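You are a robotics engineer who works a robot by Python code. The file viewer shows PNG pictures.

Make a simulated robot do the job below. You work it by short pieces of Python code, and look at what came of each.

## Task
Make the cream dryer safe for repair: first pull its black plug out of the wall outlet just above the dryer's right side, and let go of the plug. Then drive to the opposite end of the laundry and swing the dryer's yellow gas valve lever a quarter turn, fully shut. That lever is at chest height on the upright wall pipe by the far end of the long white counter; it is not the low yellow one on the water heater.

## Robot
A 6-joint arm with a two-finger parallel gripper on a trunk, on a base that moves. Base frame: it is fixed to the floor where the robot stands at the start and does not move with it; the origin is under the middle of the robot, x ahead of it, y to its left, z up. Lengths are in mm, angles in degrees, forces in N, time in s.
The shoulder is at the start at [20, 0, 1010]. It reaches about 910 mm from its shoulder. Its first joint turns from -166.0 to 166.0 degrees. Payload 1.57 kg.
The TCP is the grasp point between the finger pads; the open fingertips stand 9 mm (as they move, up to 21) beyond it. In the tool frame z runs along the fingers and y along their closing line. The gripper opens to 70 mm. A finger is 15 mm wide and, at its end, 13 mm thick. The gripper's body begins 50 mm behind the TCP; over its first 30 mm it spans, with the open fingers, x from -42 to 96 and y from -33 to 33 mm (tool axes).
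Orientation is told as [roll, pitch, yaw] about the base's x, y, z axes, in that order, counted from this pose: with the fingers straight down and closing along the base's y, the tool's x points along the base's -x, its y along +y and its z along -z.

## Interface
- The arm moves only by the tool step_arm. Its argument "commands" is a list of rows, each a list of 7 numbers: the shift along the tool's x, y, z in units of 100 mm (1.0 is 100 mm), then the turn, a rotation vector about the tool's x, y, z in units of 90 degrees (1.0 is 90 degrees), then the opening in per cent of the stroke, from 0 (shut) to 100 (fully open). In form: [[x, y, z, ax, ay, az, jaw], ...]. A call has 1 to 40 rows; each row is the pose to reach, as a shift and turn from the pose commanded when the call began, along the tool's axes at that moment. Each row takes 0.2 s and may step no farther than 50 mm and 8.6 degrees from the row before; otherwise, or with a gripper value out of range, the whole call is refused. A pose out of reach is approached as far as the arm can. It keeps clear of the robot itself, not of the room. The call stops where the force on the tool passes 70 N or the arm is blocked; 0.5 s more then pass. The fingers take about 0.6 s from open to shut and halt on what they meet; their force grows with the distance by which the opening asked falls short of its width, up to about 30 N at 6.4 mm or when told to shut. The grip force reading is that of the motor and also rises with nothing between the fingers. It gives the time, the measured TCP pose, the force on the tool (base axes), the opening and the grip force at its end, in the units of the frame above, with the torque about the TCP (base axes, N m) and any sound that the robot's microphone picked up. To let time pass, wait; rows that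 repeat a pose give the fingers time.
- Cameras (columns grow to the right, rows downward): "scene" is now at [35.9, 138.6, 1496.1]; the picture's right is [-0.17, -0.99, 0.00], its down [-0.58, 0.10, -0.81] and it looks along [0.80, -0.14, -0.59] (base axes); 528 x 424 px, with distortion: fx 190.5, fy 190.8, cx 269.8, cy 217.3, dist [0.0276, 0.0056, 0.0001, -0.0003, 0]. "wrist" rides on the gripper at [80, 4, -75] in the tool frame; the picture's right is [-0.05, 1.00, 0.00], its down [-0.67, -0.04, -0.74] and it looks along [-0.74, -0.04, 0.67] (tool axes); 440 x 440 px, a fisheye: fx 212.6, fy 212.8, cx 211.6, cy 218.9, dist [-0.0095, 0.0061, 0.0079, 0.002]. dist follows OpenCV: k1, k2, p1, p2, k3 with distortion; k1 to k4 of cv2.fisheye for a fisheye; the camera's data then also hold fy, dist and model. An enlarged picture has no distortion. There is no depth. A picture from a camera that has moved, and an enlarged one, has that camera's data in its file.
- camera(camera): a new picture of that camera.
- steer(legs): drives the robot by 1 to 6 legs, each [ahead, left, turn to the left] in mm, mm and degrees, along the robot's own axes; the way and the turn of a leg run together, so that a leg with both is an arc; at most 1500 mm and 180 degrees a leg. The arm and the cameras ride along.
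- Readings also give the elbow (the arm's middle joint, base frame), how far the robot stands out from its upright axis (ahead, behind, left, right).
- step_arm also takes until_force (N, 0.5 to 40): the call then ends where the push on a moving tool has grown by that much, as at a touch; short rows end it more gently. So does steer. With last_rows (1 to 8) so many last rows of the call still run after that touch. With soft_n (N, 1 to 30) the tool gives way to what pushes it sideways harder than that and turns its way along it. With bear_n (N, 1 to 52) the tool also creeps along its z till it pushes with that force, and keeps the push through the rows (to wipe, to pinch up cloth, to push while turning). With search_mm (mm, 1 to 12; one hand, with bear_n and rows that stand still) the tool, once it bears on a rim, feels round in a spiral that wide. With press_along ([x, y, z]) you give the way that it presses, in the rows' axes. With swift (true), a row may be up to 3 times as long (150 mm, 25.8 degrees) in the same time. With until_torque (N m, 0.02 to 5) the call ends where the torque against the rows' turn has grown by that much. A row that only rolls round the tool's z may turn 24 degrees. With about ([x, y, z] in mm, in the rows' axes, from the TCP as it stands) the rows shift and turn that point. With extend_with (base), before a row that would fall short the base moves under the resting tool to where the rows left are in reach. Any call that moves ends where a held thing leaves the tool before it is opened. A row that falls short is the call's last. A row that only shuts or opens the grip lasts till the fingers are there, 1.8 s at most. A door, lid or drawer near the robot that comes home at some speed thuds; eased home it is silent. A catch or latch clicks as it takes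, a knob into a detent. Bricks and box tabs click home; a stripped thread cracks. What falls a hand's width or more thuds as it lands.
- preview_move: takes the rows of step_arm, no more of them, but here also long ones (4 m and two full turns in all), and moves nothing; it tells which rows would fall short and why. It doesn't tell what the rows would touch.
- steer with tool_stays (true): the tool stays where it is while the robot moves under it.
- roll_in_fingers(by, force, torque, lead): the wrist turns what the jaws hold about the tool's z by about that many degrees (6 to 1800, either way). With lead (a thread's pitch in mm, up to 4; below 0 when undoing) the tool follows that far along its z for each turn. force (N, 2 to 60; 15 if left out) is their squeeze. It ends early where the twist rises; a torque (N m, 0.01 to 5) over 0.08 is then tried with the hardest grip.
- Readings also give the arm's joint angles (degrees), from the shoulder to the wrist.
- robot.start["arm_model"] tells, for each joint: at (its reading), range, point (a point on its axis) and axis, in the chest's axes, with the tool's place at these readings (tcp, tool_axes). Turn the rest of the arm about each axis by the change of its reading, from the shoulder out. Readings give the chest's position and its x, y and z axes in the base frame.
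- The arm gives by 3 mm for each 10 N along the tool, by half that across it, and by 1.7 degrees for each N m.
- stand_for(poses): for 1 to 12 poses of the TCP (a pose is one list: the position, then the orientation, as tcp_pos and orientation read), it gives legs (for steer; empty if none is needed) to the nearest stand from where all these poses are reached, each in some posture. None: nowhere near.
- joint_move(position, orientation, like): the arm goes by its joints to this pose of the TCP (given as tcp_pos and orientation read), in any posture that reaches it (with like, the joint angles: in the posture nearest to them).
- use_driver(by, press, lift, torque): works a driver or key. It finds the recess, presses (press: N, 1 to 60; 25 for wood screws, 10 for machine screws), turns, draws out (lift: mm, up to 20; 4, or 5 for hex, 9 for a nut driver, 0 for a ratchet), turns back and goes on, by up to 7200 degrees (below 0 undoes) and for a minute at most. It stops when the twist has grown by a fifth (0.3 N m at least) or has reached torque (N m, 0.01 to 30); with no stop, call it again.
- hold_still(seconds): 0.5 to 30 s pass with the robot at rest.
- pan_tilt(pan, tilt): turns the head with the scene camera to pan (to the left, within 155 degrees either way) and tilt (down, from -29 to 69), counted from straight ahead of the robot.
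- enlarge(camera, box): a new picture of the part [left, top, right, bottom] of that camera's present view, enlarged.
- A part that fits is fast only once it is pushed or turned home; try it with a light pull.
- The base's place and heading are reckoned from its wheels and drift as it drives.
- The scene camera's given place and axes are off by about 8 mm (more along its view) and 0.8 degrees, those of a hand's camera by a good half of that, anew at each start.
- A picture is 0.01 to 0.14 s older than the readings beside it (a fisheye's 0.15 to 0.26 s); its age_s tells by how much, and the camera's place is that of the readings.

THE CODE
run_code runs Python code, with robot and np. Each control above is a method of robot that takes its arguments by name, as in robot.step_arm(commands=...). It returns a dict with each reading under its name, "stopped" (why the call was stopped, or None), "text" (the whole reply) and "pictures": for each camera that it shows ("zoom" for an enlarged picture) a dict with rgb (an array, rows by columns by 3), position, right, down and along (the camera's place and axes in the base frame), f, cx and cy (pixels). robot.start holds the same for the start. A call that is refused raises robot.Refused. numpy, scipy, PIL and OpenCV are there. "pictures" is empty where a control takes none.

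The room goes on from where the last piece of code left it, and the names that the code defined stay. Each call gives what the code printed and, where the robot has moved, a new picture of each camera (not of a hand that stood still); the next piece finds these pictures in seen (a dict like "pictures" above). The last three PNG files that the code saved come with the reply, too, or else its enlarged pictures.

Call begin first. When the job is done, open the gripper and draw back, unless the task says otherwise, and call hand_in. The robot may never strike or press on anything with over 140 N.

Request:
begin()

```text
The code runs in /workdir/runs/start0.
time: 0.0
tcp_pos: [394.7, -74.3, 1200.7]
orientation: [-0.2, 0.1, 0.0]
contact_force: [0.2, 0.3, 0.1]
ft_torque: [-0.04, 0.04, -0.03]
gripper_width: 69.7
gripper_force: 0.0
joint angles: [11.3, -2.5, 0.0, 96.1, 0.0, 86.4, -11.2]
elbow: [40.5, -3.7, 1372.7]
robot x, y, heading: [2.7, 0.9, -0.3]
stands out: [441.0, 363.0, 327.0, 325.0]
chest position: [1.5, 1.6, 1013.0]
chest axes: [[1.0, 0.0, -0.0009], [0.0, 1.0, -0.0006], [0.0009, 0.0006, 1.0]]
head pan, tilt: [-9.6, 36.1]
at 0 s; pictures: scene, wrist
```

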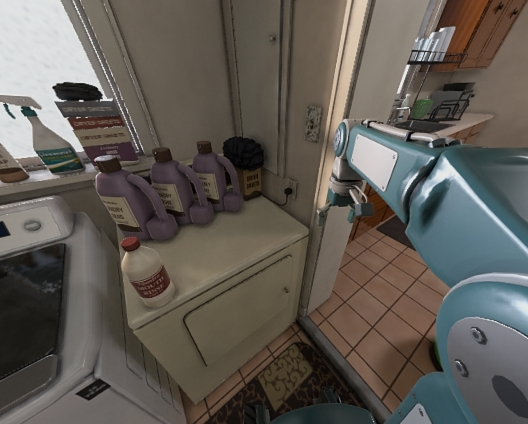

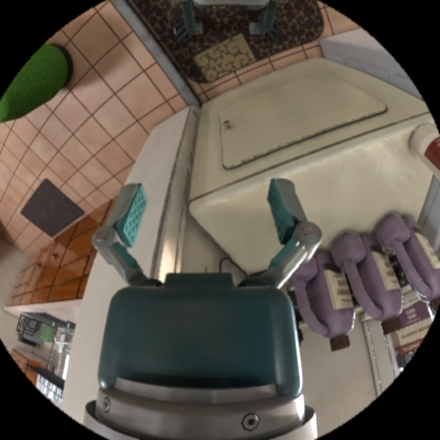

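```python
print(robot.start.keys())
for k,v in robot.start.items():
    if k!='pictures': print(k,v)
for k,v in robot.start['pictures'].items():
    print(k,{a:b for a,b in v.items() if a!='rgb'})
r=robot.enlarge(camera='scene',box=[245,150,335,230])
print(r['text'])
print({a:b for a,b in r['pictures']['zoom'].items() if a!='rgb'}, r['pictures']['zoom']['rgb'].shape)
```

```text
dict_keys(['stopped', 'text', 'time', 'tcp_pos', 'orientation', 'contact_force', 'ft_torque', 'gripper_width', 'gripper_force', 'joint angles', 'elbow', 'robot x, y, heading', 'stands out', 'chest position', 'chest axes', 'head pan, tilt', 'pictures', 'arm_model'])
stopped None
text time: 0.0
tcp_pos: [394.7, -74.3, 1200.7]
orientation: [-0.2, 0.1, 0.0]
contact_force: [0.2, 0.3, 0.1]
ft_torque: [-0.04, 0.04, -0.03]
gripper_width: 69.7
gripper_force: 0.0
joint angles: [11.3, -2.5, 0.0, 96.1, 0.0, 86.4, -11.2]
elbow: [40.5, -3.7, 1372.7]
robot x, y, heading: [2.7, 0.9, -0.3]
stands out: [441.0, 363.0, 327.0, 325.0]
chest position: [1.5, 1.6, 1013.0]
chest axes: [[1.0, 0.0, -0.0009], [0.0, 1.0, -0.0006], [0.0009, 0.0006, 1.0]]
head pan, tilt: [-9.6, 36.1]
time 0.0
tcp_pos [394.7, -74.3, 1200.7]
orientation [-0.2, 0.1, 0.0]
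contact_force [0.2, 0.3, 0.1]
ft_torque [-0.04, 0.04, -0.03]
gripper_width 69.7
gripper_force 0.0
joint angles [11.3, -2.5, 0.0, 96.1, 0.0, 86.4, -11.2]
elbow [40.5, -3.7, 1372.7]
robot x, y, heading [2.7, 0.9, -0.3]
stands out [441.0, 363.0, 327.0, 325.0]
chest position [1.5, 1.6, 1013.0]
chest axes [[1.0, 0.0, -0.0009], [0.0, 1.0, -0.0006], [0.0009, 0.0006, 1.0]]
head pan, tilt [-9.6, 36.1]
arm_model {'at': [11.26, -2.55, 0.0, 96.08, -0.04, 86.41, -11.22], 'range': [[-164.0, 164.0], [-84.0, 118.0], [0.0, 0.0], [2.0, 147.0], [-164.0, 164.0], [-115.0, 115.0], [-172.0, 172.0]], 'point': [[19.3, -0.5, -170.2], [19.1, -0.6, -2.7], [14.3, 0.3, 105.9], [40.3, -5.1, 360.9], [154.6, -27.9, 391.8], [392.9, -75.3, 377.0], [393.0, -75.3, 307.0]], 'axis': [[0.0009, 0.0006, -1.0], [0.1952, 0.9808, 0.0008], [0.0, 0.0, 0.0], [0.1952, 0.9808, 0.0008], [0.979, -0.1948, -0.0608], [0.1951, 0.9808, 0.0001], [0.0017, -0.0002, -1.0]], 'slides': [False, False, False, False, False, False, False], 'tcp': [393.2, -75.3, 185.9], 'tool_axes': [[-1.0, 0.0005, -0.0017], [0.0006, 1.0, -0.0002], [0.0017, -0.0002, -1.0]]}
scene {'position': array([  35.9,  138.6, 1496.1]), 'right': array([-1.671e-01, -9.859e-01,  7.000e-04]), 'down': array([-0.5814,  0.0979, -0.8077]), 'along': array([ 0.7963, -0.1354, -0.5896]), 'f': 190.5, 'cx': 269.8, 'cy': 217.3, 'fy': 190.8, 'dist': array([ 0.0276,  0.0056,  0.0001, -0.0003,  0.    ]), 'model': 'radial', 'age_s': 0.033}
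wrist {'position': array([ 314.4,  -69.7, 1276.8]), 'right': array([ 0.0532,  0.9986, -0.0011]), 'down': array([ 0.6654, -0.0345,  0.7457]), 'along': array([ 0.7446, -0.0404, -0.6662]), 'f': 212.6, 'cx': 211.6, 'cy': 218.9, 'fy': 212.8, 'dist': array([-0.0095,  0.0061,  0.0079,  0.002 ]), 'model': 'fisheye', 'age_s': 0.226}
5.34 times; it has an f, cx and cy of its own
{'position': array([  35.9,  138.6, 1496.1]), 'right': array([-1.671e-01, -9.859e-01,  7.000e-04]), 'down': array([-0.5814,  0.0979, -0.8077]), 'along': array([ 0.7963, -0.1354, -0.5896]), 'f': 1017.7, 'cx': 156.5, 'cy': 357.3, 'age_s': 0.033} (425, 528, 3)
at 0 s; pictures: 002_zoom.png
```

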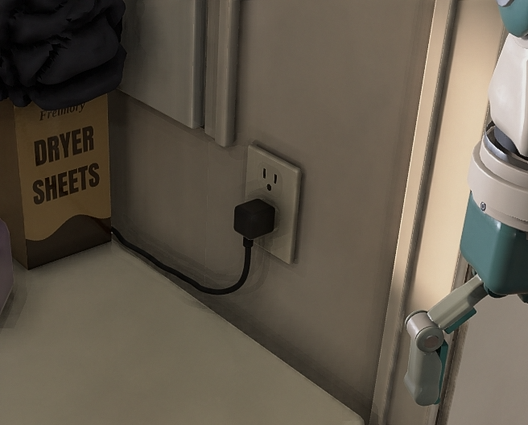

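```python
import cv2, pickle
from PIL import Image
from scipy.spatial.transform import Rotation as Rot
np.set_printoptions(precision=3,suppress=True)
P={}
P['z0']=r['pictures']['zoom']; P['s0']=robot.start['pictures']['scene']; P['w0']=robot.start['pictures']['wrist']
def ray(p,u,v):
    f=p['f'];fy=p.get('fy',f)
    K=np.array([[f,0,p['cx']],[0,fy,p['cy']],[0,0,1.]])
    m=p.get('model')
    if m=='fisheye':
        xd=(u-p['cx'])/f; yd=(v-p['cy'])/fy; td=np.hypot(xd,yd); t=td; k=p['dist']
        for i in range(30):
            t=td/(1+k[0]*t**2+k[1]*t**4+k[2]*t**6+k[3]*t**8)
        d=np.array([np.sin(t)*xd/max(td,1e-9),np.sin(t)*yd/max(td,1e-9),np.cos(t)])
    elif m=='radial':
        q=cv2.undistortPoints(np.array([[[u,v]]],float),K,np.array(p['dist']))[0,0]; d=np.array([q[0],q[1],1])
    else:
        d=np.array([(u-p['cx'])/f,(v-p['cy'])/fy,1])
    w=d[0]*np.array(p['right'])+d[1]*np.array(p['down'])+d[2]*np.array(p['along'])
    return np.array(p['position'],float),w/np.linalg.norm(w)
def proj(p,X):
    X=np.array(X,float)-p['position']; c=np.array([X@p['right'],X@p['down'],X@p['along']])
    f=p['f'];fy=p.get('fy',f);m=p.get('model')
    if m=='fisheye':
        r=np.hypot(c[0],c[1]);t=np.arctan2(r,c[2]);k=p['dist'];td=t*(1+k[0]*t**2+k[1]*t**4+k[2]*t**6+k[3]*t**8)
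        return np.array([p['cx']+f*td*c[0]/r,p['cy']+fy*td*c[1]/r])
    x,y=c[0]/c[2],c[1]/c[2]
    if m=='radial':
        k=p['dist'];r2=x*x+y*y;s=1+k[0]*r2+k[1]*r2*r2+k[4]*r2**3
        x,y=x*s+2*k[2]*x*y+k[3]*(r2+2*x*x),y*s+k[2]*(r2+2*y*y)+2*k[3]*x*y
    return np.array([p['cx']+f*x,p['cy']+fy*y])
def tri(*obs):
    A=np.zeros((3,3));b=np.zeros(3);rs=[ray(*o) for o in obs]
    for o,d in rs:
        M=np.eye(3)-np.outer(d,d);A+=M;b+=M@o
    X=np.linalg.solve(A,b)
    return X,np.array([np.linalg.norm(np.cross(X-o,d)) for o,d in rs])
def onz(p,u,v,z=0):
    o,d=ray(p,u,v);return o+d*(z-o[2])/d[2]
def onplane(p,u,v,X0,n):
    o,d=ray(p,u,v);return o+d*((np.array(X0)-o)@n)/(d@n)
def save(name,*imgs,s=1):
    h=max(i.shape[0] for i in imgs)
    im=np.hstack([np.pad(i,((0,h-i.shape[0]),(0,0),(0,0))) for i in imgs])
    if s!=1: im=cv2.resize(im,None,fx=s,fy=s,interpolation=cv2.INTER_CUBIC)
    Image.fromarray(im.astype(np.uint8)).save(name+'.png')
ims=[]
for pan in [50,105,155,-155,-100,-50]:
    r=robot.pan_tilt(pan=pan,tilt=30)
    p=r['pictures'].get('scene') or robot.camera(camera='scene')['pictures']['scene']
    P['pan%d'%pan]=p; ims.append(p['rgb'])
save('a',*ims[:2],s=1.5);save('b',*ims[2:4],s=1.5);save('c',*ims[4:],s=1.5)
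```

```text
at 13 s; pictures: scene, wrist, a.png, b.png, c.png
```

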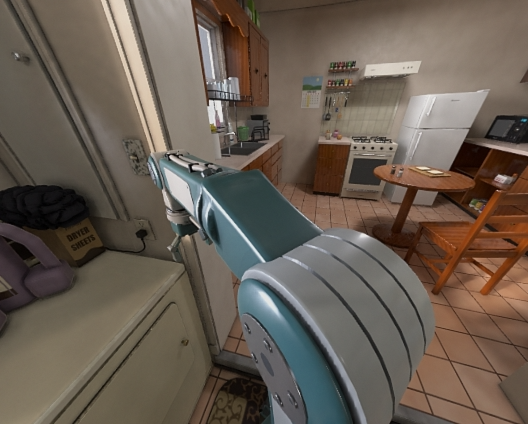

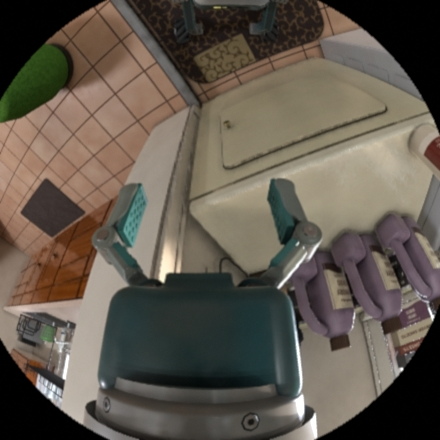

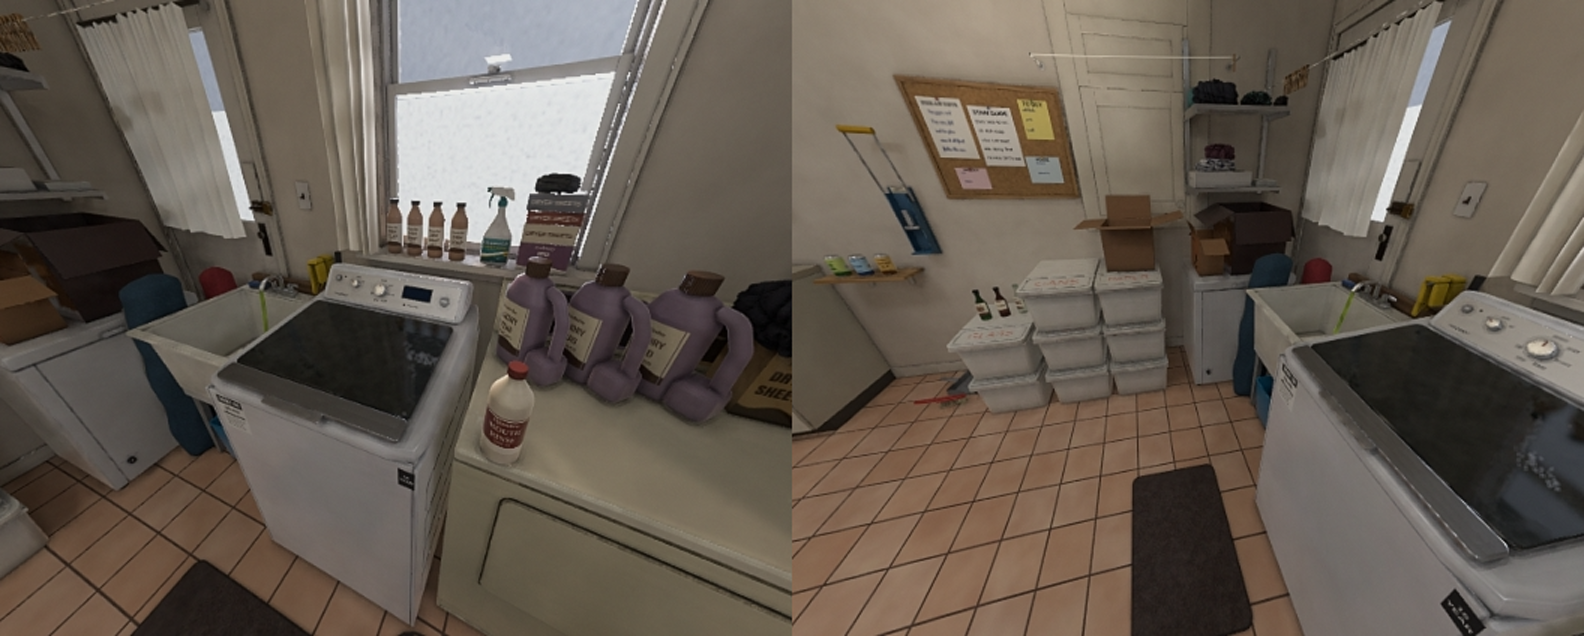

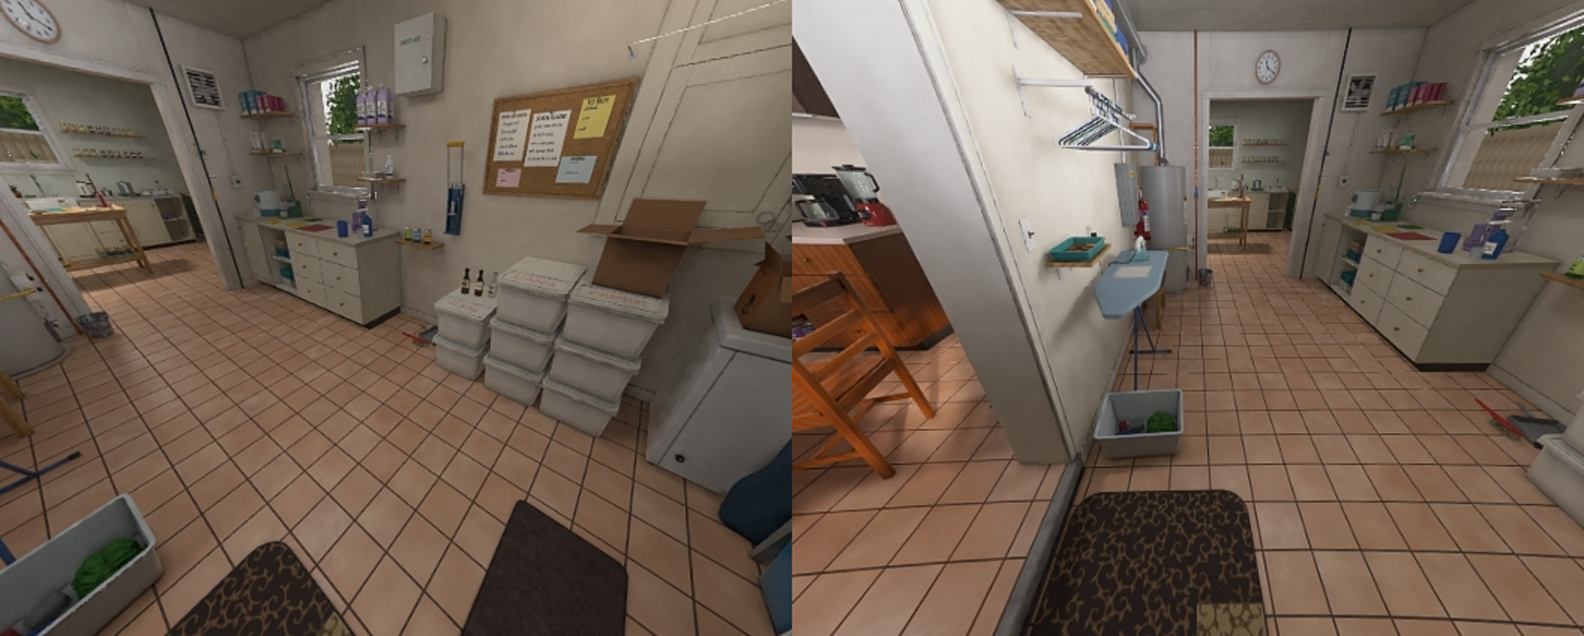

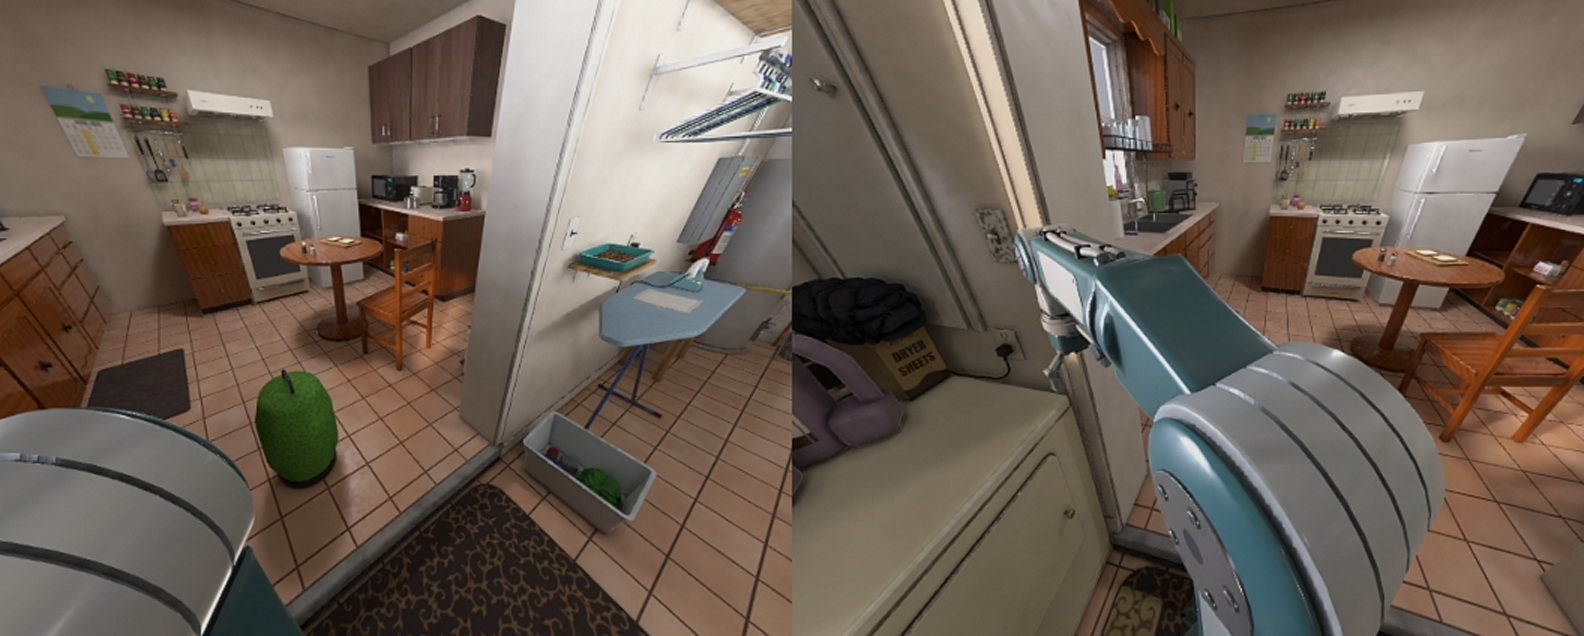

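```python
for k,p in P.items(): print(k,p['position'])
s=P['s0'];w=P['w0'];m=P['pan-50'];b=P['pan-155'];c=P['pan-100']
print('threshold',onz(s,298,322),onz(s,372,415),onz(c,501/1.5,458/1.5),onz(c,300/1.5,630/1.5),onz(b,(1083-792)/1.5,465/1.5))
print('dryer corner',tri((s,308,231),(w,190,205)))
print('dryer corner L',tri((s,130,327),(w,432,115)))
print('dryer knob',tri((s,286,290),(w,228,125)))
print('plug',tri((s,288,191),(m,141,233)))
print('dryer foot',onz(s,297,320),onz(s,195,403))
print('tile line',onz(b,(1235-792)/1.5,500/1.5),onz(b,(1230-792)/1.5,300/1.5))
r=robot.pan_tilt(pan=-15,tilt=45)
P['s1']=r['pictures']['scene']
save('a',P['s1']['rgb'],s=2.5)
save('b',w['rgb'],s=2.5)
```

```text
z0 [  35.9  138.6 1496.1]
s0 [  35.9  138.6 1496.1]
w0 [ 314.4  -69.7 1276.8]
pan50 [   5.4  230.8 1506.4]
pan105 [ -84.4  250.8 1506.5]
pan155 [-148.7  197.1 1506.6]
pan-155 [-148.7  112.1 1506.6]
pan-100 [ -76.    56.6 1506.6]
pan-50 [   5.4   78.5 1506.5]
threshold [ 698.732 -191.379   -0.   ] [ 178.79  -447.996    0.   ] [-817.034 -901.592    0.   ] [ 232.637 -390.886    0.   ] [-803.67  -913.813    0.   ]
dryer corner (array([ 626.646, -130.811,  960.948]), array([3.82, 3.82]))
dryer corner L (array([394.08 , 517.54 , 861.407]), array([1.199, 1.199]))
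dryer knob (array([586.382, -35.323, 625.868]), array([5.245, 5.245]))
plug (array([ 786.637,  -73.475, 1078.14 ]), array([0.579, 0.579]))
dryer foot [ 714.011 -188.053    0.   ] [382.727 505.006   0.   ]
tile line [-987.464  -68.346    0.   ] [-3274.628  -905.938     0.   ]
Traceback (most recent call last):
  File "code3", line 12, in <module>
    P['s1']=r['pictures']['scene']
            ~~~~~~~~~~~~~^^^^^^^^^
KeyError: 'scene'
at 14 s; pictures: scene, wrist
```

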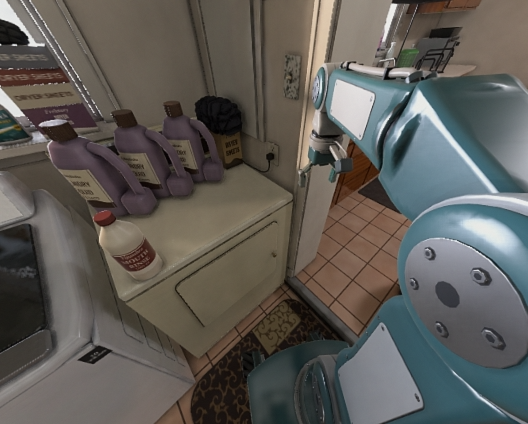

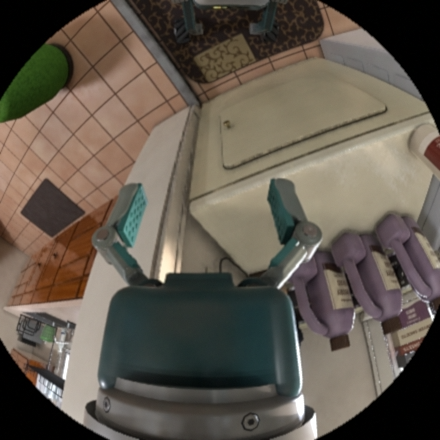

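```python
def cam(name='scene'): return robot.camera(camera=name)['pictures'][name]
def zoom(name,box): return robot.enlarge(camera=name,box=[int(x) for x in box])['pictures']['zoom']
P['s1']=cam()
th=np.radians(25.3); A=np.array([np.cos(th),np.sin(th),0]); N=np.array([-np.sin(th),np.cos(th),0]); Z=np.array([0,0,1.])
def room(X): return np.array([X@A,X@N,X[2]])
def base(a,n,z): return a*A+n*N+z*Z
W0=np.array([698.7,-191.4,0])
print(room(W0))
z=P['z0']
print('plug',onplane(z,254,218,W0+20*N,N),room(onplane(z,254,218,W0+20*N,N)))
for uv in [(248,143),(300,168),(293,264)]: print('plate',room(onplane(z,*uv,W0,N)))
F0=np.array([714,-188,0.])
for uv in [(308,231),(130,327)]: print('top',room(onplane(s,*uv,F0,A)))
for zz in [860,900,930]:
    print(zz,[room(onz(s,*uv,zz)) for uv in [(308,231),(130,327),(160,303),(165,238),(203,222),(235,210),(246,199),(262,194)]])
P['z1']=zoom('scene',[225,110,325,190])
```

```text
[ 549.886 -471.636    0.   ]
plug [ 858.012  -93.972 1038.156] [ 735.554 -451.636 1038.156]
plate [ 773.899 -471.636 1094.456]
plate [ 700.802 -471.636 1097.549]
plate [ 698.391 -471.636  999.416]
top [ 565.172 -446.712  898.239]
top [565.172 294.325 879.376]
860 [array([ 595.456, -482.317,  860.   ]), array([580.048, 300.117, 860.   ]), array([610.811, 211.489, 860.   ]), array([958.27 , 129.027, 860.   ]), array([978.71, -65.35, 860.  ]), array([ 985.186, -261.079,  860.   ]), array([1060.079, -377.609,  860.   ]), array([1056.171, -499.269,  860.   ])]
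900 [array([ 563.777, -445.073,  900.   ]), array([549.338, 288.16 , 900.   ]), array([578.167, 205.105, 900.   ]), array([903.777, 127.828, 900.   ]), array([922.931, -54.325, 900.   ]), array([ 929.   , -237.746,  900.   ]), array([ 999.184, -346.949,  900.   ]), array([ 995.521, -460.958,  900.   ])]
930 [array([ 540.018, -417.139,  930.   ]), array([526.306, 279.192, 930.   ]), array([553.684, 200.317, 930.   ]), array([862.907, 126.929, 930.   ]), array([881.097, -46.057, 930.   ]), array([ 886.861, -220.247,  930.   ]), array([ 953.512, -323.954,  930.   ]), array([ 950.034, -432.225,  930.   ])]
at 14 s; pictures: 019_zoom.png
```

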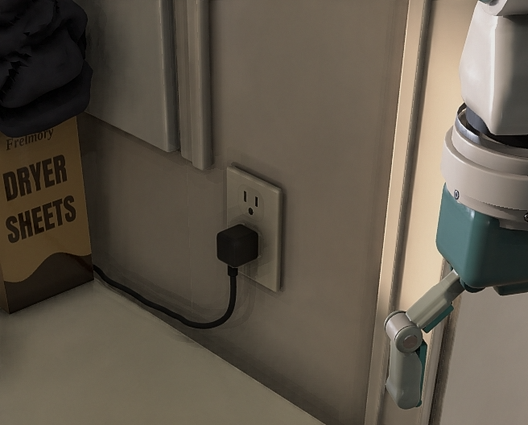

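```python
ims=[]
for pan in [0,90,155]:
    robot.pan_tilt(pan=pan,tilt=69); p=cam(); P['dn%d'%pan]=p; ims.append(p['rgb'])
save('a',*ims,s=1.2)
AM=robot.start['arm_model']
def fk(q):
    R=np.eye(3);t=np.zeros(3);pts=[]
    for i in range(7):
        ax=np.array(AM['axis'][i]);pt=np.array(AM['point'][i])
        pts.append(R@pt+t)
        if np.linalg.norm(ax)<.5: continue
        Ri=Rot.from_rotvec(ax/np.linalg.norm(ax)*np.radians(q[i]-AM['at'][i])).as_matrix()
        t=t+R@(pt-Ri@pt);R=R@Ri
    return R@np.array(AM['tcp'])+t, R@np.array(AM['tool_axes']).T, np.array(pts)
R0=np.diag([-1.,1,-1])
def ori2R(o): return Rot.from_euler('xyz',o,degrees=True).as_matrix()@R0
def R2ori(R): return Rot.from_matrix(R@R0.T).as_euler('xyz',degrees=True)
print(fk(AM['at']))
p=P['pan50']
print('washer foot',room(onz(p,412/1.5,626/1.5)),room(onz(p,272/1.5,540/1.5)))
```

```text
(array([393.2, -75.3, 185.9]), array([[-1.   ,  0.001,  0.002],
       [ 0.001,  1.   , -0.   ],
       [-0.002, -0.   , -1.   ]]), array([[  19.3,   -0.5, -170.2],
       [  19.1,   -0.6,   -2.7],
       [  14.3,    0.3,  105.9],
       [  40.3,   -5.1,  360.9],
       [ 154.6,  -27.9,  391.8],
       [ 392.9,  -75.3,  377. ],
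       [ 393. ,  -75.3,  307. ]]))
washer foot [470.587 344.662   0.   ] [ 456.645 1031.301    0.   ]
at 19 s; pictures: scene, wrist, a.png
```

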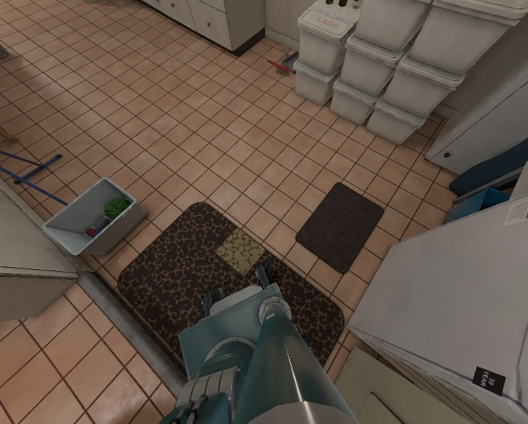

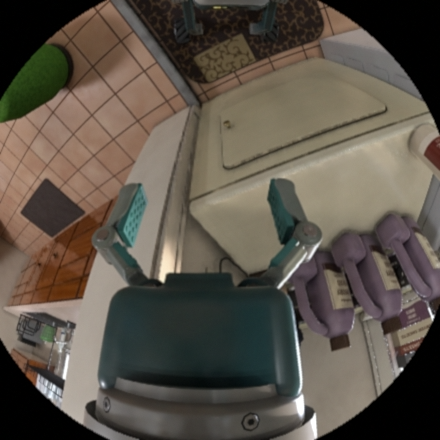

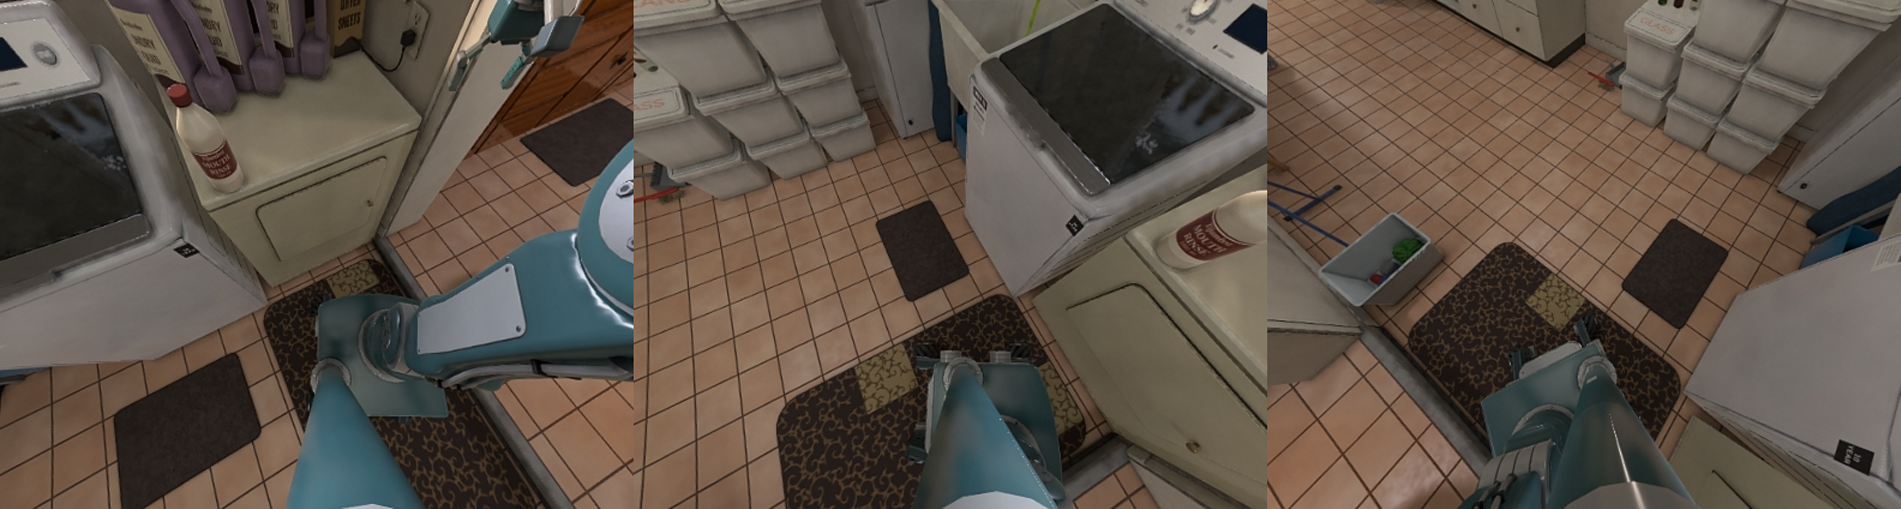

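```python
for uv in [(188,37),(262,36),(178,35),(272,33)]: print(onz(w,*uv,60))
p=P['dn90']
for uv in [(918/1.2-528,345/1.2),(1030/1.2-528,350/1.2),(908/1.2-528,460/1.2)]: print(onz(p,*uv,60))
from scipy.optimize import least_squares
LO=np.array([a for a,b in AM['range']]);HI=np.array([b for a,b in AM['range']]);IDX=[0,1,3,4,5,6]
def ik(X,R,q0):
    def f(x):
        q=np.zeros(7);q[IDX]=x;p,Rr,_=fk(q)
        return np.r_[p-X,200*Rot.from_matrix(Rr@R.T).as_rotvec()]
    s_=least_squares(f,np.clip(np.array(q0,float)[IDX],LO[IDX]+.1,HI[IDX]-.1),bounds=(LO[IDX],HI[IDX]))
    q=np.zeros(7);q[IDX]=s_.x
    return q,np.linalg.norm(s_.fun)
def Rzx(z,x):
    z=np.array(z,float);z/=np.linalg.norm(z);x=np.array(x,float);x=x-z*(x@z);x/=np.linalg.norm(x)
    return np.c_[x,np.cross(z,x),z]
rng=np.random.default_rng(0)
def allik(X,R,n=25):
    out=[]
    for i in range(n):
        q,e=ik(X,R,rng.uniform(LO,HI+1e-6))
        if e<1 and not any(np.abs(q-o).max()<3 for o in out): out.append(q)
    return out
for tilt in [0,20,35]:
  for back in [0,100]:
    t=np.radians(tilt);R=Rzx([0,-np.cos(t),-np.sin(t)],[0,0,1])
    X=np.array([780-150,-500+60+back,1000-1013])
    for q in allik(X,R): print(tilt,back,q.round(0),fk(q)[2][[3,5]].round(0).tolist())
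```

```text
[ 288.359 -189.491   60.   ]
[290.212 187.677  60.   ]
[ 270.859 -239.253   60.   ]
[268.981 240.118  60.   ]
[-283.719  240.473   60.   ]
[349.192 215.271  60.   ]
[-296.021 -268.59    60.   ]
0 0 [  22.   61.    0.   61. -102.   71.  -57.] [[329.0, -127.0, 142.0], [630.0, -249.0, -13.0]]
0 0 [ 22.  61.   0.  61.  78. -71. 123.] [[329.0, -127.0, 142.0], [630.0, -249.0, -13.0]]
0 100 [ 14.  55.   0.  72. -98.  79. -52.] [[330.0, -76.0, 172.0], [630.0, -149.0, -13.0]]
0 100 [ 14.  55.   0.  72.  82. -79. 128.] [[330.0, -76.0, 172.0], [630.0, -149.0, -13.0]]
20 0 [ 23.  56.   0.  58. -80.  62. -72.] [[316.0, -127.0, 166.0], [630.0, -260.0, 52.0]]
20 0 [ 23.  56.   0.  58. 100. -62. 108.] [[316.0, -127.0, 167.0], [630.0, -260.0, 52.0]]
20 100 [ 15.  50.   0.  70. 101. -68. 115.] [[312.0, -77.0, 199.0], [630.0, -160.0, 52.0]]
20 100 [ 15.  50.   0.  70. -79.  68. -65.] [[312.0, -77.0, 199.0], [630.0, -160.0, 52.0]]
35 0 [ 25.  56.   0.  52. -59.  60. -89.] [[310.0, -135.0, 170.0], [630.0, -283.0, 97.0]]
35 0 [ 25.  56.   0.  52. 121. -60.  91.] [[310.0, -135.0, 170.0], [630.0, -283.0, 97.0]]
35 100 [ 17.  48.   0.  66. -62.  63. -78.] [[303.0, -86.0, 210.0], [630.0, -183.0, 97.0]]
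35 100 [ 17.  48.   0.  66. 118. -63. 102.] [[303.0, -86.0, 210.0], [630.0, -183.0, 97.0]]
at 19 s; pictures: none, as the robot has not moved
```

```python
def show(r):
    global last
    last=r
    print(r['text'])
robot.pan_tilt(pan=-20,tilt=45)
r=robot.steer(legs=[[0,0,25.6],[120,-40,0]]);show(r)
P['s2']=cam();P['w2']=cam('wrist')
```

```text
time: 25.4
tcp_pos: [514.8, 119.8, 1202.9]
orientation: [0.0, 0.0, 26.1]
contact_force: [0.9, 0.8, 0.5]
ft_torque: [-0.01, 0.0, 0.03]
gripper_width: 69.7
gripper_force: 0.1
joint angles: [11.3, -2.5, 0.0, 95.8, -0.1, 86.7, -11.2]
elbow: [164.9, 28.7, 1373.6]
robot x, y, heading: [124.7, 14.0, 26.1]
stands out: [441.0, 368.0, 324.0, 332.0]
chest position: [128.0, 14.1, 1012.6]
chest axes: [[0.898, 0.44, -0.0009], [-0.44, 0.898, 0.0014], [0.0015, -0.0008, 1.0]]
head pan, tilt: [-20.0, 45.0]
at 25 s; pictures: scene, wrist
```

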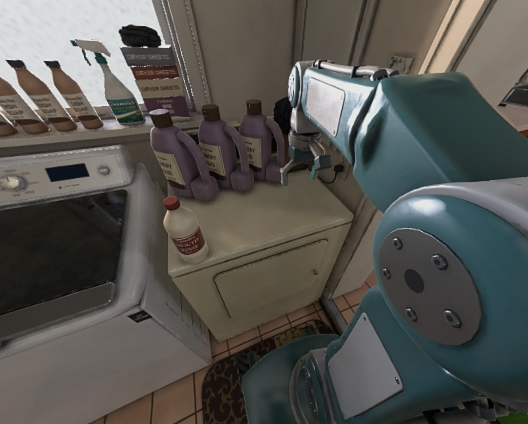

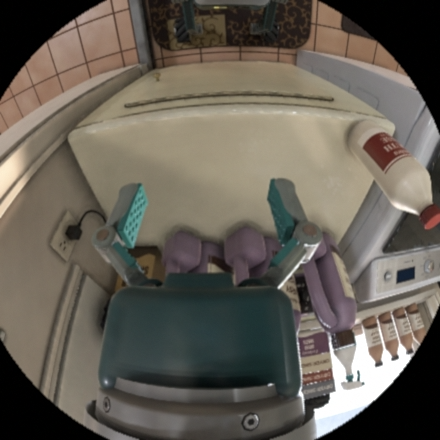

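```python
s2=P['s2'];w2=P['w2']
for nm,o in [('plug',[(z,254,218),(w2,73,232),(s2,338,168)]),('cornerR',[(s,308,231),(w2,68,136),(s2,353,219)]),('cornerL',[(s,130,327),(w2,396,127),(s2,170,275)]),('cap',[(s,130,243),(w2,430,216),(s2,171,201)])]:
    X,e=tri(*o);print(nm,room(X),e)
P['z2']=zoom('scene',[300,130,380,200]);P['wz2']=zoom('wrist',[30,190,120,280])
```

```text
plug [ 843.855 -536.137  959.983] [ 8.556 10.75   8.84 ]
cornerR [ 585.376 -462.887  870.328] [7.383 9.59  2.264]
cornerL [542.343 286.157 915.991] [4.625 9.907 5.3  ]
cap [ 589.944  197.239 1152.057] [1.78  5.312 5.337]
at 25 s; pictures: 032_zoom.png, 033_zoom.png
```

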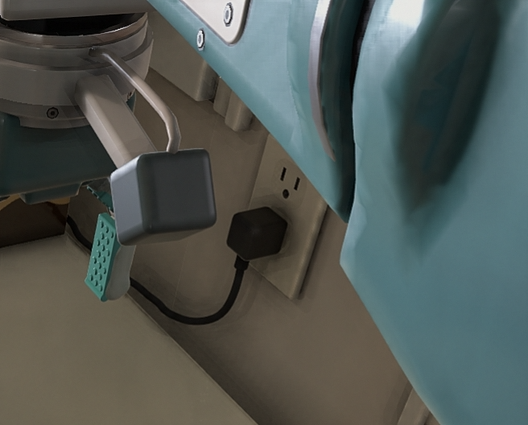

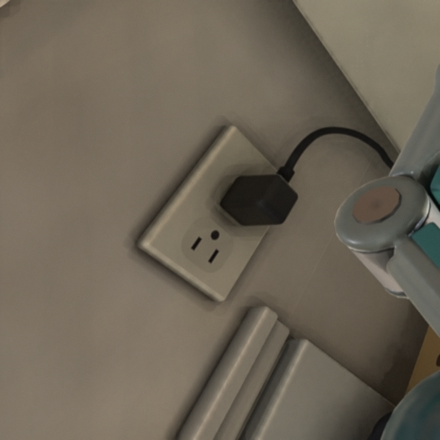

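```python
def pose(): return np.array(last['tcp_pos'],float),ori2R(last['orientation'])
def rows_to(wps,jaw,step=30,astep=6,start=None):
    p0,Ra=start or pose(); rows=[];pc,Rc=p0,Ra
    for X,R in wps:
        rv=Rot.from_matrix(Rc.T@R).as_rotvec()
        n=int(max(1,np.ceil(np.linalg.norm(X-pc)/step),np.ceil(np.degrees(np.linalg.norm(rv))/astep)))
        for i in range(1,n+1):
            p=pc+(X-pc)*i/n;Ri=Rc@Rot.from_rotvec(rv*i/n).as_matrix()
            rows.append([*(Ra.T@(p-p0)/100),*(np.degrees(Rot.from_matrix(Ra.T@Ri).as_rotvec())/90),jaw])
        pc,Rc=X,R
    return [[float(x) for x in r_] for r_ in rows]
def chest(): return np.array(last['chest position']),np.array(last['chest axes']).T
def sim(rows,every=3,fr=None):
    fr=fr or room
    p0,Ra=pose();c,C=chest();q=np.array(last['joint angles'])
    for i,r_ in enumerate(rows):
        X=p0+Ra@np.array(r_[:3])*100;R=Ra@Rot.from_rotvec(np.radians(np.array(r_[3:6])*90)).as_matrix()
        q,e=ik(C.T@(X-c),C.T@R,q)
        if i%every==0 or i==len(rows)-1:
            pts=fk(q)[2];print(i,q.round(0),round(e,1),'elb',fr(c+C@pts[3]).round(0),'wr',fr(c+C@pts[5]).round(0),'tcp',fr(X).round(0))
def Rw(tilt,yaw=0):
    t=np.radians(tilt);y=np.radians(yaw);h=-N*np.cos(y)+A*np.sin(y)
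    return Rzx(h*np.cos(t)-Z*np.sin(t),Z)
rows=rows_to([(base(680,-320,1120),Rw(10))],100)
sim(rows);print(robot.preview_move(commands=rows)['text'])
```

```text
0 [ 11.   0.   0.  93.  -4.  89. -14.] 0.0 elb [ 181.  -50. 1372.] wr [ 536. -111. 1389.] tcp [ 525. -123. 1199.]
3 [  9.   8.   0.  87. -16.  94. -24.] 0.0 elb [ 231.  -56. 1363.] wr [ 587. -107. 1367.] tcp [ 551. -156. 1185.]
6 [  8.  15.   0.  83. -29.  95. -34.] 0.0 elb [ 272.  -59. 1349.] wr [ 629. -102. 1335.] tcp [ 577. -188. 1172.]
9 [  7.  21.   0.  82. -42.  94. -44.] 0.0 elb [ 303.  -60. 1336.] wr [ 658.  -98. 1294.] tcp [ 603. -221. 1159.]
12 [  7.  25.   0.  83. -56.  89. -52.] 0.0 elb [ 326.  -63. 1323.] wr [ 676. -100. 1248.] tcp [ 628. -254. 1146.]
15 [  8.  28.   0.  86. -70.  84. -57.] 0.0 elb [ 343.  -68. 1312.] wr [ 683. -110. 1200.] tcp [ 654. -287. 1133.]
18 [ 10.  31.   0.  89. -86.  77. -61.] 0.0 elb [ 356.  -79. 1301.] wr [ 680. -132. 1153.] tcp [ 680. -320. 1120.]
every row is in reach
at 25 s; pictures: scene, wrist
```

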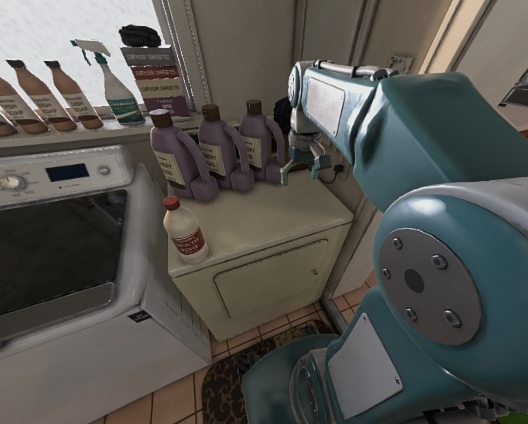

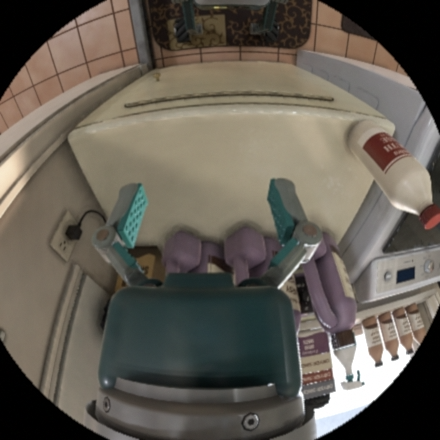

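```python
r=robot.step_arm(commands=rows);show(r)
robot.hold_still(seconds=0.5)
P['w3']=cam('wrist');P['s3']=cam()
save('a',P['w3']['rgb'],s=2)
```

```text
time: 30.4
tcp_pos: [748.3, 2.7, 1118.7]
orientation: [0.0, 79.7, 115.0]
contact_force: [0.0, 0.7, -0.1]
ft_torque: [0.02, -0.01, -0.02]
gripper_width: 69.7
gripper_force: 0.1
joint angles: [10.3, 30.7, 0.0, 90.1, -85.8, 76.9, -60.4]
elbow: [355.4, 84.0, 1304.4]
joints allow a turn about the tool's z of: [230.0, -110.0]
robot x, y, heading: [124.8, 13.9, 26.1]
stands out: [611.0, 368.0, 324.0, 332.0]
chest position: [126.1, 15.3, 1013.0]
chest axes: [[0.898, 0.44, -0.0017], [-0.44, 0.898, -0.0002], [0.0014, 0.0009, 1.0]]
head pan, tilt: [-20.0, 45.0]
at 31 s; pictures: scene, wrist, a.png
```

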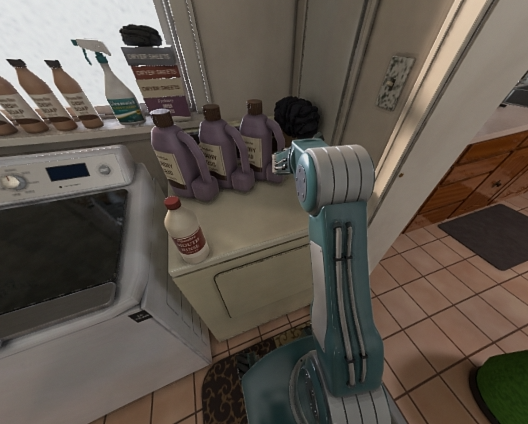

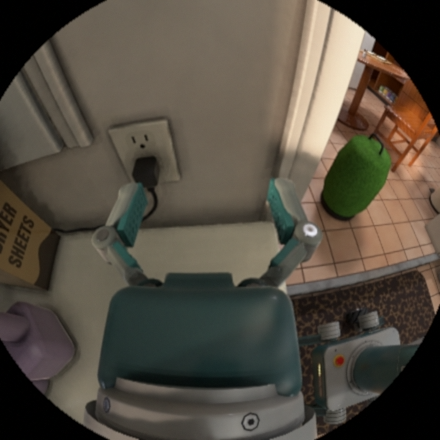

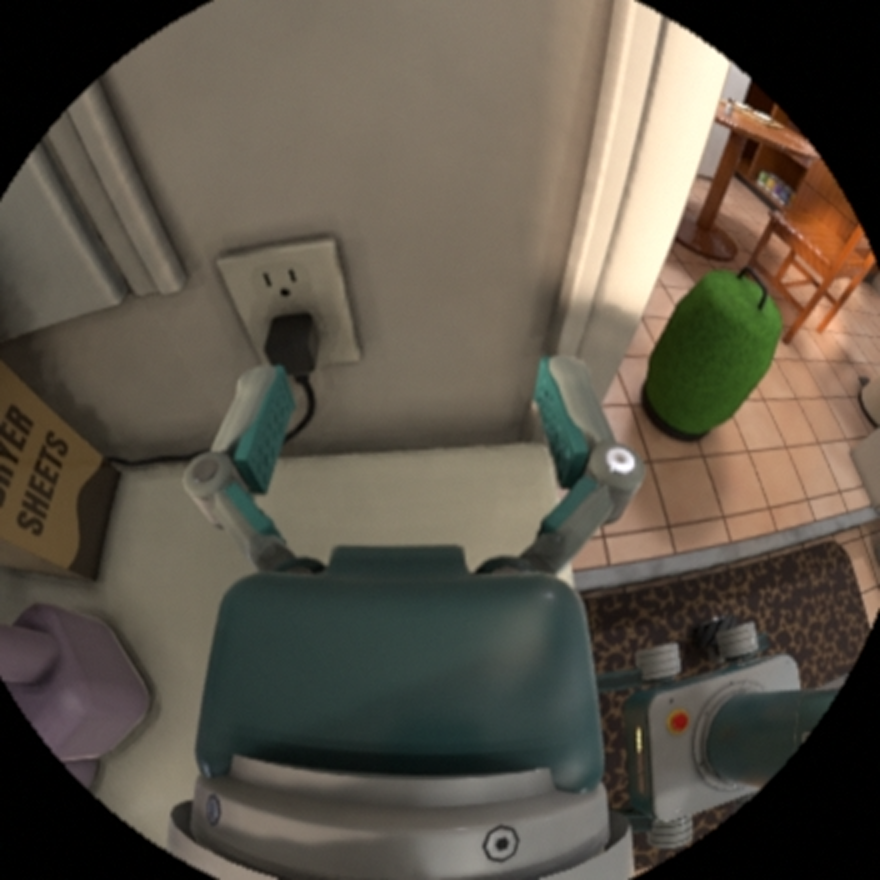

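```python
def go(X,R=None,jaw=100,step=30,astep=6,hold=2,**kw):
    R=pose()[1] if R is None else R
    rows=rows_to([(np.array(X,float),R)],jaw,step,astep)
    rows+= [rows[-1]]*hold
    r=robot.step_arm(commands=rows,**kw)
    global last; last=r
    print('stopped',r['stopped'],'tcp',FR(np.array(r['tcp_pos'])).round(1),'ori',r['orientation'],'F',FR(np.array(r['contact_force'])).round(1),'T',r['ft_torque'],'w',r['gripper_width'],r['gripper_force'],'q',r['joint angles'],{k:v for k,v in r.items() if 'sound' in k or 'hear' in k})
    return r
FR=room
P['wz3']=zoom('wrist',[100,110,190,200])
X,e=tri((P['w3'],142.5,146),(P['wz2'],214,235));print(room(X),e)
go(base(770,-340,1060),Rw(10))
P['w4']=cam('wrist')
u,v=proj(P['w4'],X);print(u,v)
P['wz4']=zoom('wrist',[u-55,v-45,u+55,v+65])
save('a',P['wz3']['rgb'],P['wz4']['rgb'],s=2)
```

```text
[ 773.894 -478.652 1040.409] [4.778 4.778]
stopped None tcp [ 770.9 -339.5 1061.2] ori [0.4, 80.1, 115.7] F [ 0.1 -0.4  0.2] T [-0.01, 0.0, -0.01] w 69.7 0.1 q [10.9, 49.6, 0.0, 66.6, -85.4, 76.7, -65.2] {}
208.15878662640122 114.77060279633494
at 32 s; pictures: scene, wrist, a.png
```

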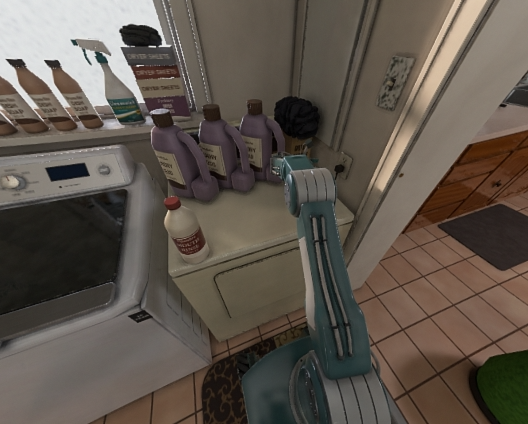

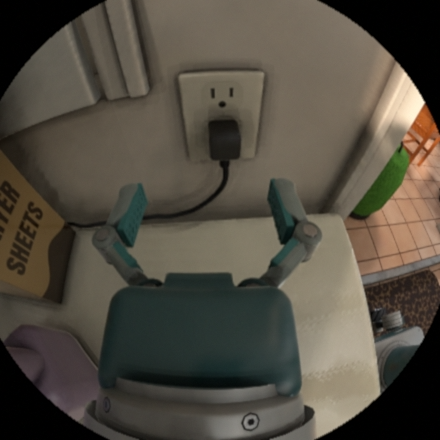

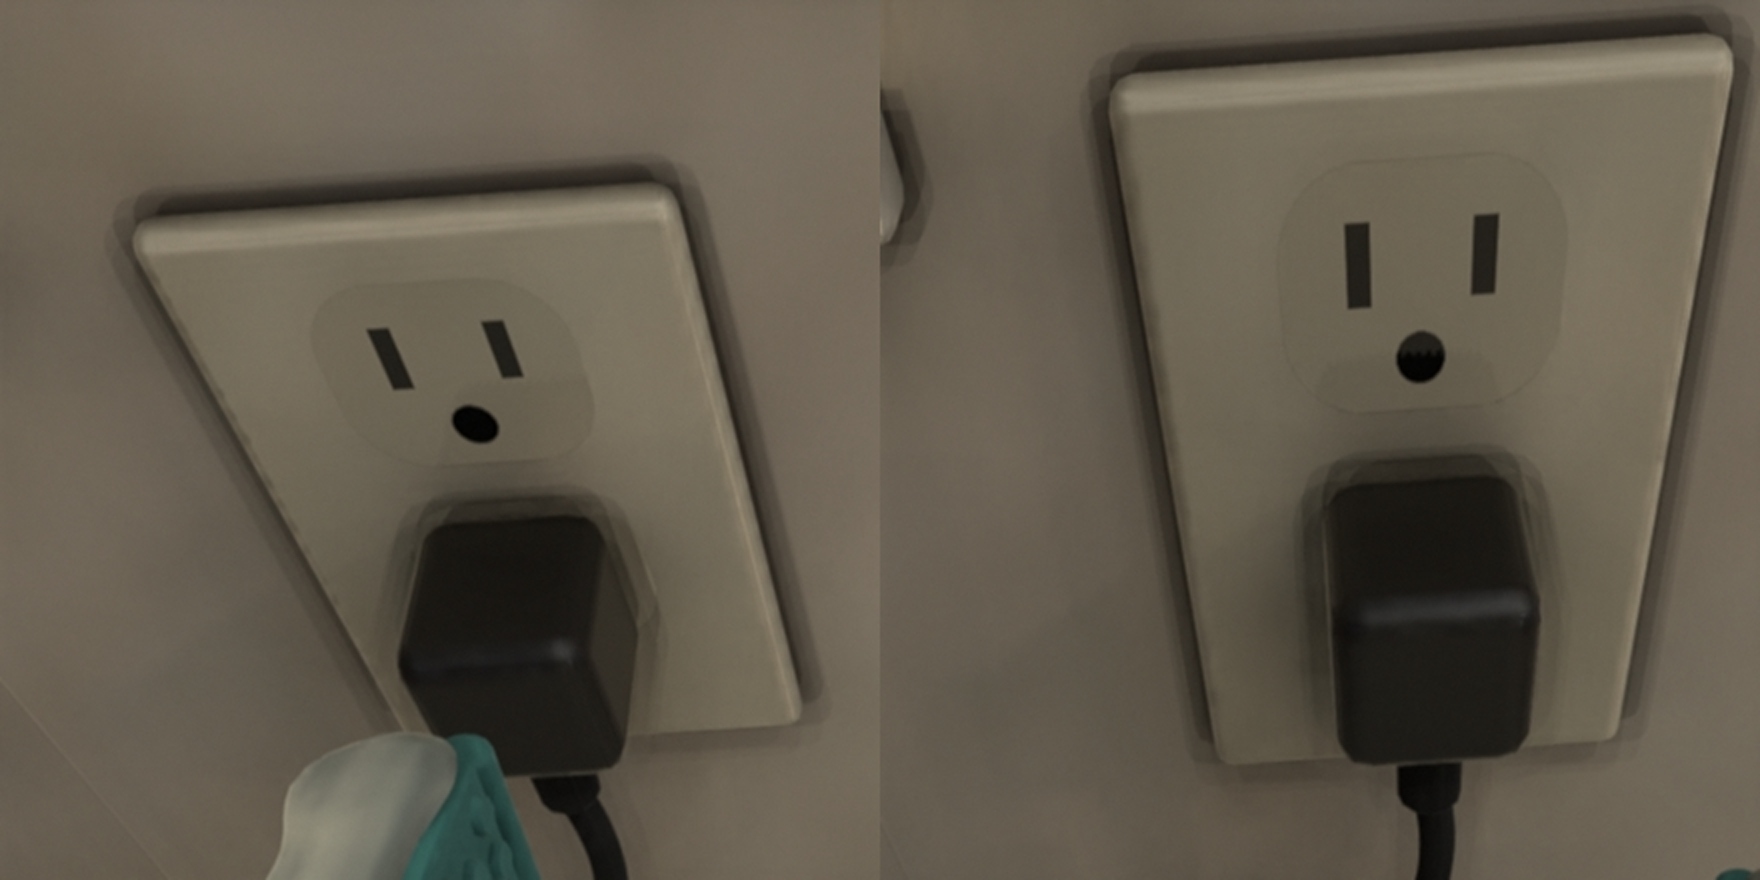

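```python
a_,b_=P['wz3'],P['wz4']
def T2(p1,p2): return tri((a_,p1[0]/2,p1[1]/2),(b_,(p2[0]-880)/2,p2[1]/2))
for nm,p1,p2 in [('gnd',(475,424),(1421,357)),('slotL',(390,358),(1358,265)),('slotR',(502,349),(1485,254)),('plTL',(140,240),(1115,100)),('plTR',(672,205),(1728,62)),('plBR',(798,722),(1617,738)),
   ('plugFTL',(405,665),(1340,618)),('plugFTR',(570,650),(1530,603)),('plugFBR',(618,765),(1522,750)),('plugBTL',(432,525),(1335,490)),('plugBTR',(600,520),(1512,480)),('relief',(566,778),(1429,766))]:
    X,e=T2(p1,p2);print(nm,room(X).round(1),e.round(1))
w3,w4=P['w3'],P['w4']
for nm,o in [('box bottom',[(w3,49,290),(w4,62,303)]),('box wall',[(w3,59,233),(w4,76,229)]),('dryer corner',[(w3,275,222),(w4,341,214)]),('trim',[(w3,91,145),(w4,147,94)])]:
    X,e=tri(*o);print(nm,room(X).round(1),e.round(1))
```

```text
gnd [ 759.8 -451.1 1066.6] [0. 0.]
slotL [ 767.5 -450.9 1077.9] [0. 0.]
slotR [ 752.  -451.1 1078.1] [0. 0.]
plTL [ 793.9 -453.9 1094.8] [0.2 0.2]
plTR [ 725.3 -455.6 1094. ] [0.1 0.1]
plBR [ 726.2 -453.  1000.3] [0.2 0.2]
plugFTL [ 771.5 -423.  1048.8] [0.2 0.2]
plugFTR [ 747.2 -422.6 1050.2] [0.1 0.1]
plugFBR [ 746.8 -421.6 1026.8] [0.1 0.1]
plugBTL [ 772.1 -450.  1050. ] [0.2 0.2]
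plugBTR [ 747.1 -450.7 1049.2] [0.2 0.2]
relief [ 759.5 -429.5 1016.4] [0.6 0.6]
box bottom [ 979.3 -304.5  918.4] [0.8 0.8]
box wall [ 967.6 -407.5  940.4] [1.4 1.4]
dryer corner [ 581.4 -433.6  910.2] [0.2 0.2]
trim [ 821.  -445.7 1085.6] [0.5 0.5]
at 32 s; pictures: none, as the robot has not moved
```

```python
Rg=Rw(0,0.6)
go(base(759,-375,1038),Rg,jaw=45,step=20,astep=4,hold=4)
P['w5']=cam('wrist')
P['wz5']=zoom('wrist',[140,90,290,240])
save('a',P['wz5']['rgb'],s=2)
for X in [base(771.5,-423,1049),base(747,-422.6,1050),base(759.8,-451,1066.6),np.array(last['tcp_pos'])]: print(proj(P['wz5'],X)*2)
```

```text
stopped None tcp [ 759.3 -374.6 1037. ] ori [-117.6, 89.9, -1.3] F [ 0.6  1.  -0.7] T [0.0, 0.0, -0.01] w 31.7 0.0 q [14.1, 52.3, 0.0, 71.1, -98.1, 78.1, -55.5] {}
[322.53 424.94]
[511.35  411.488]
[408.694 194.06 ]
[413.861 759.094]
at 34 s; pictures: scene, wrist, a.png
```

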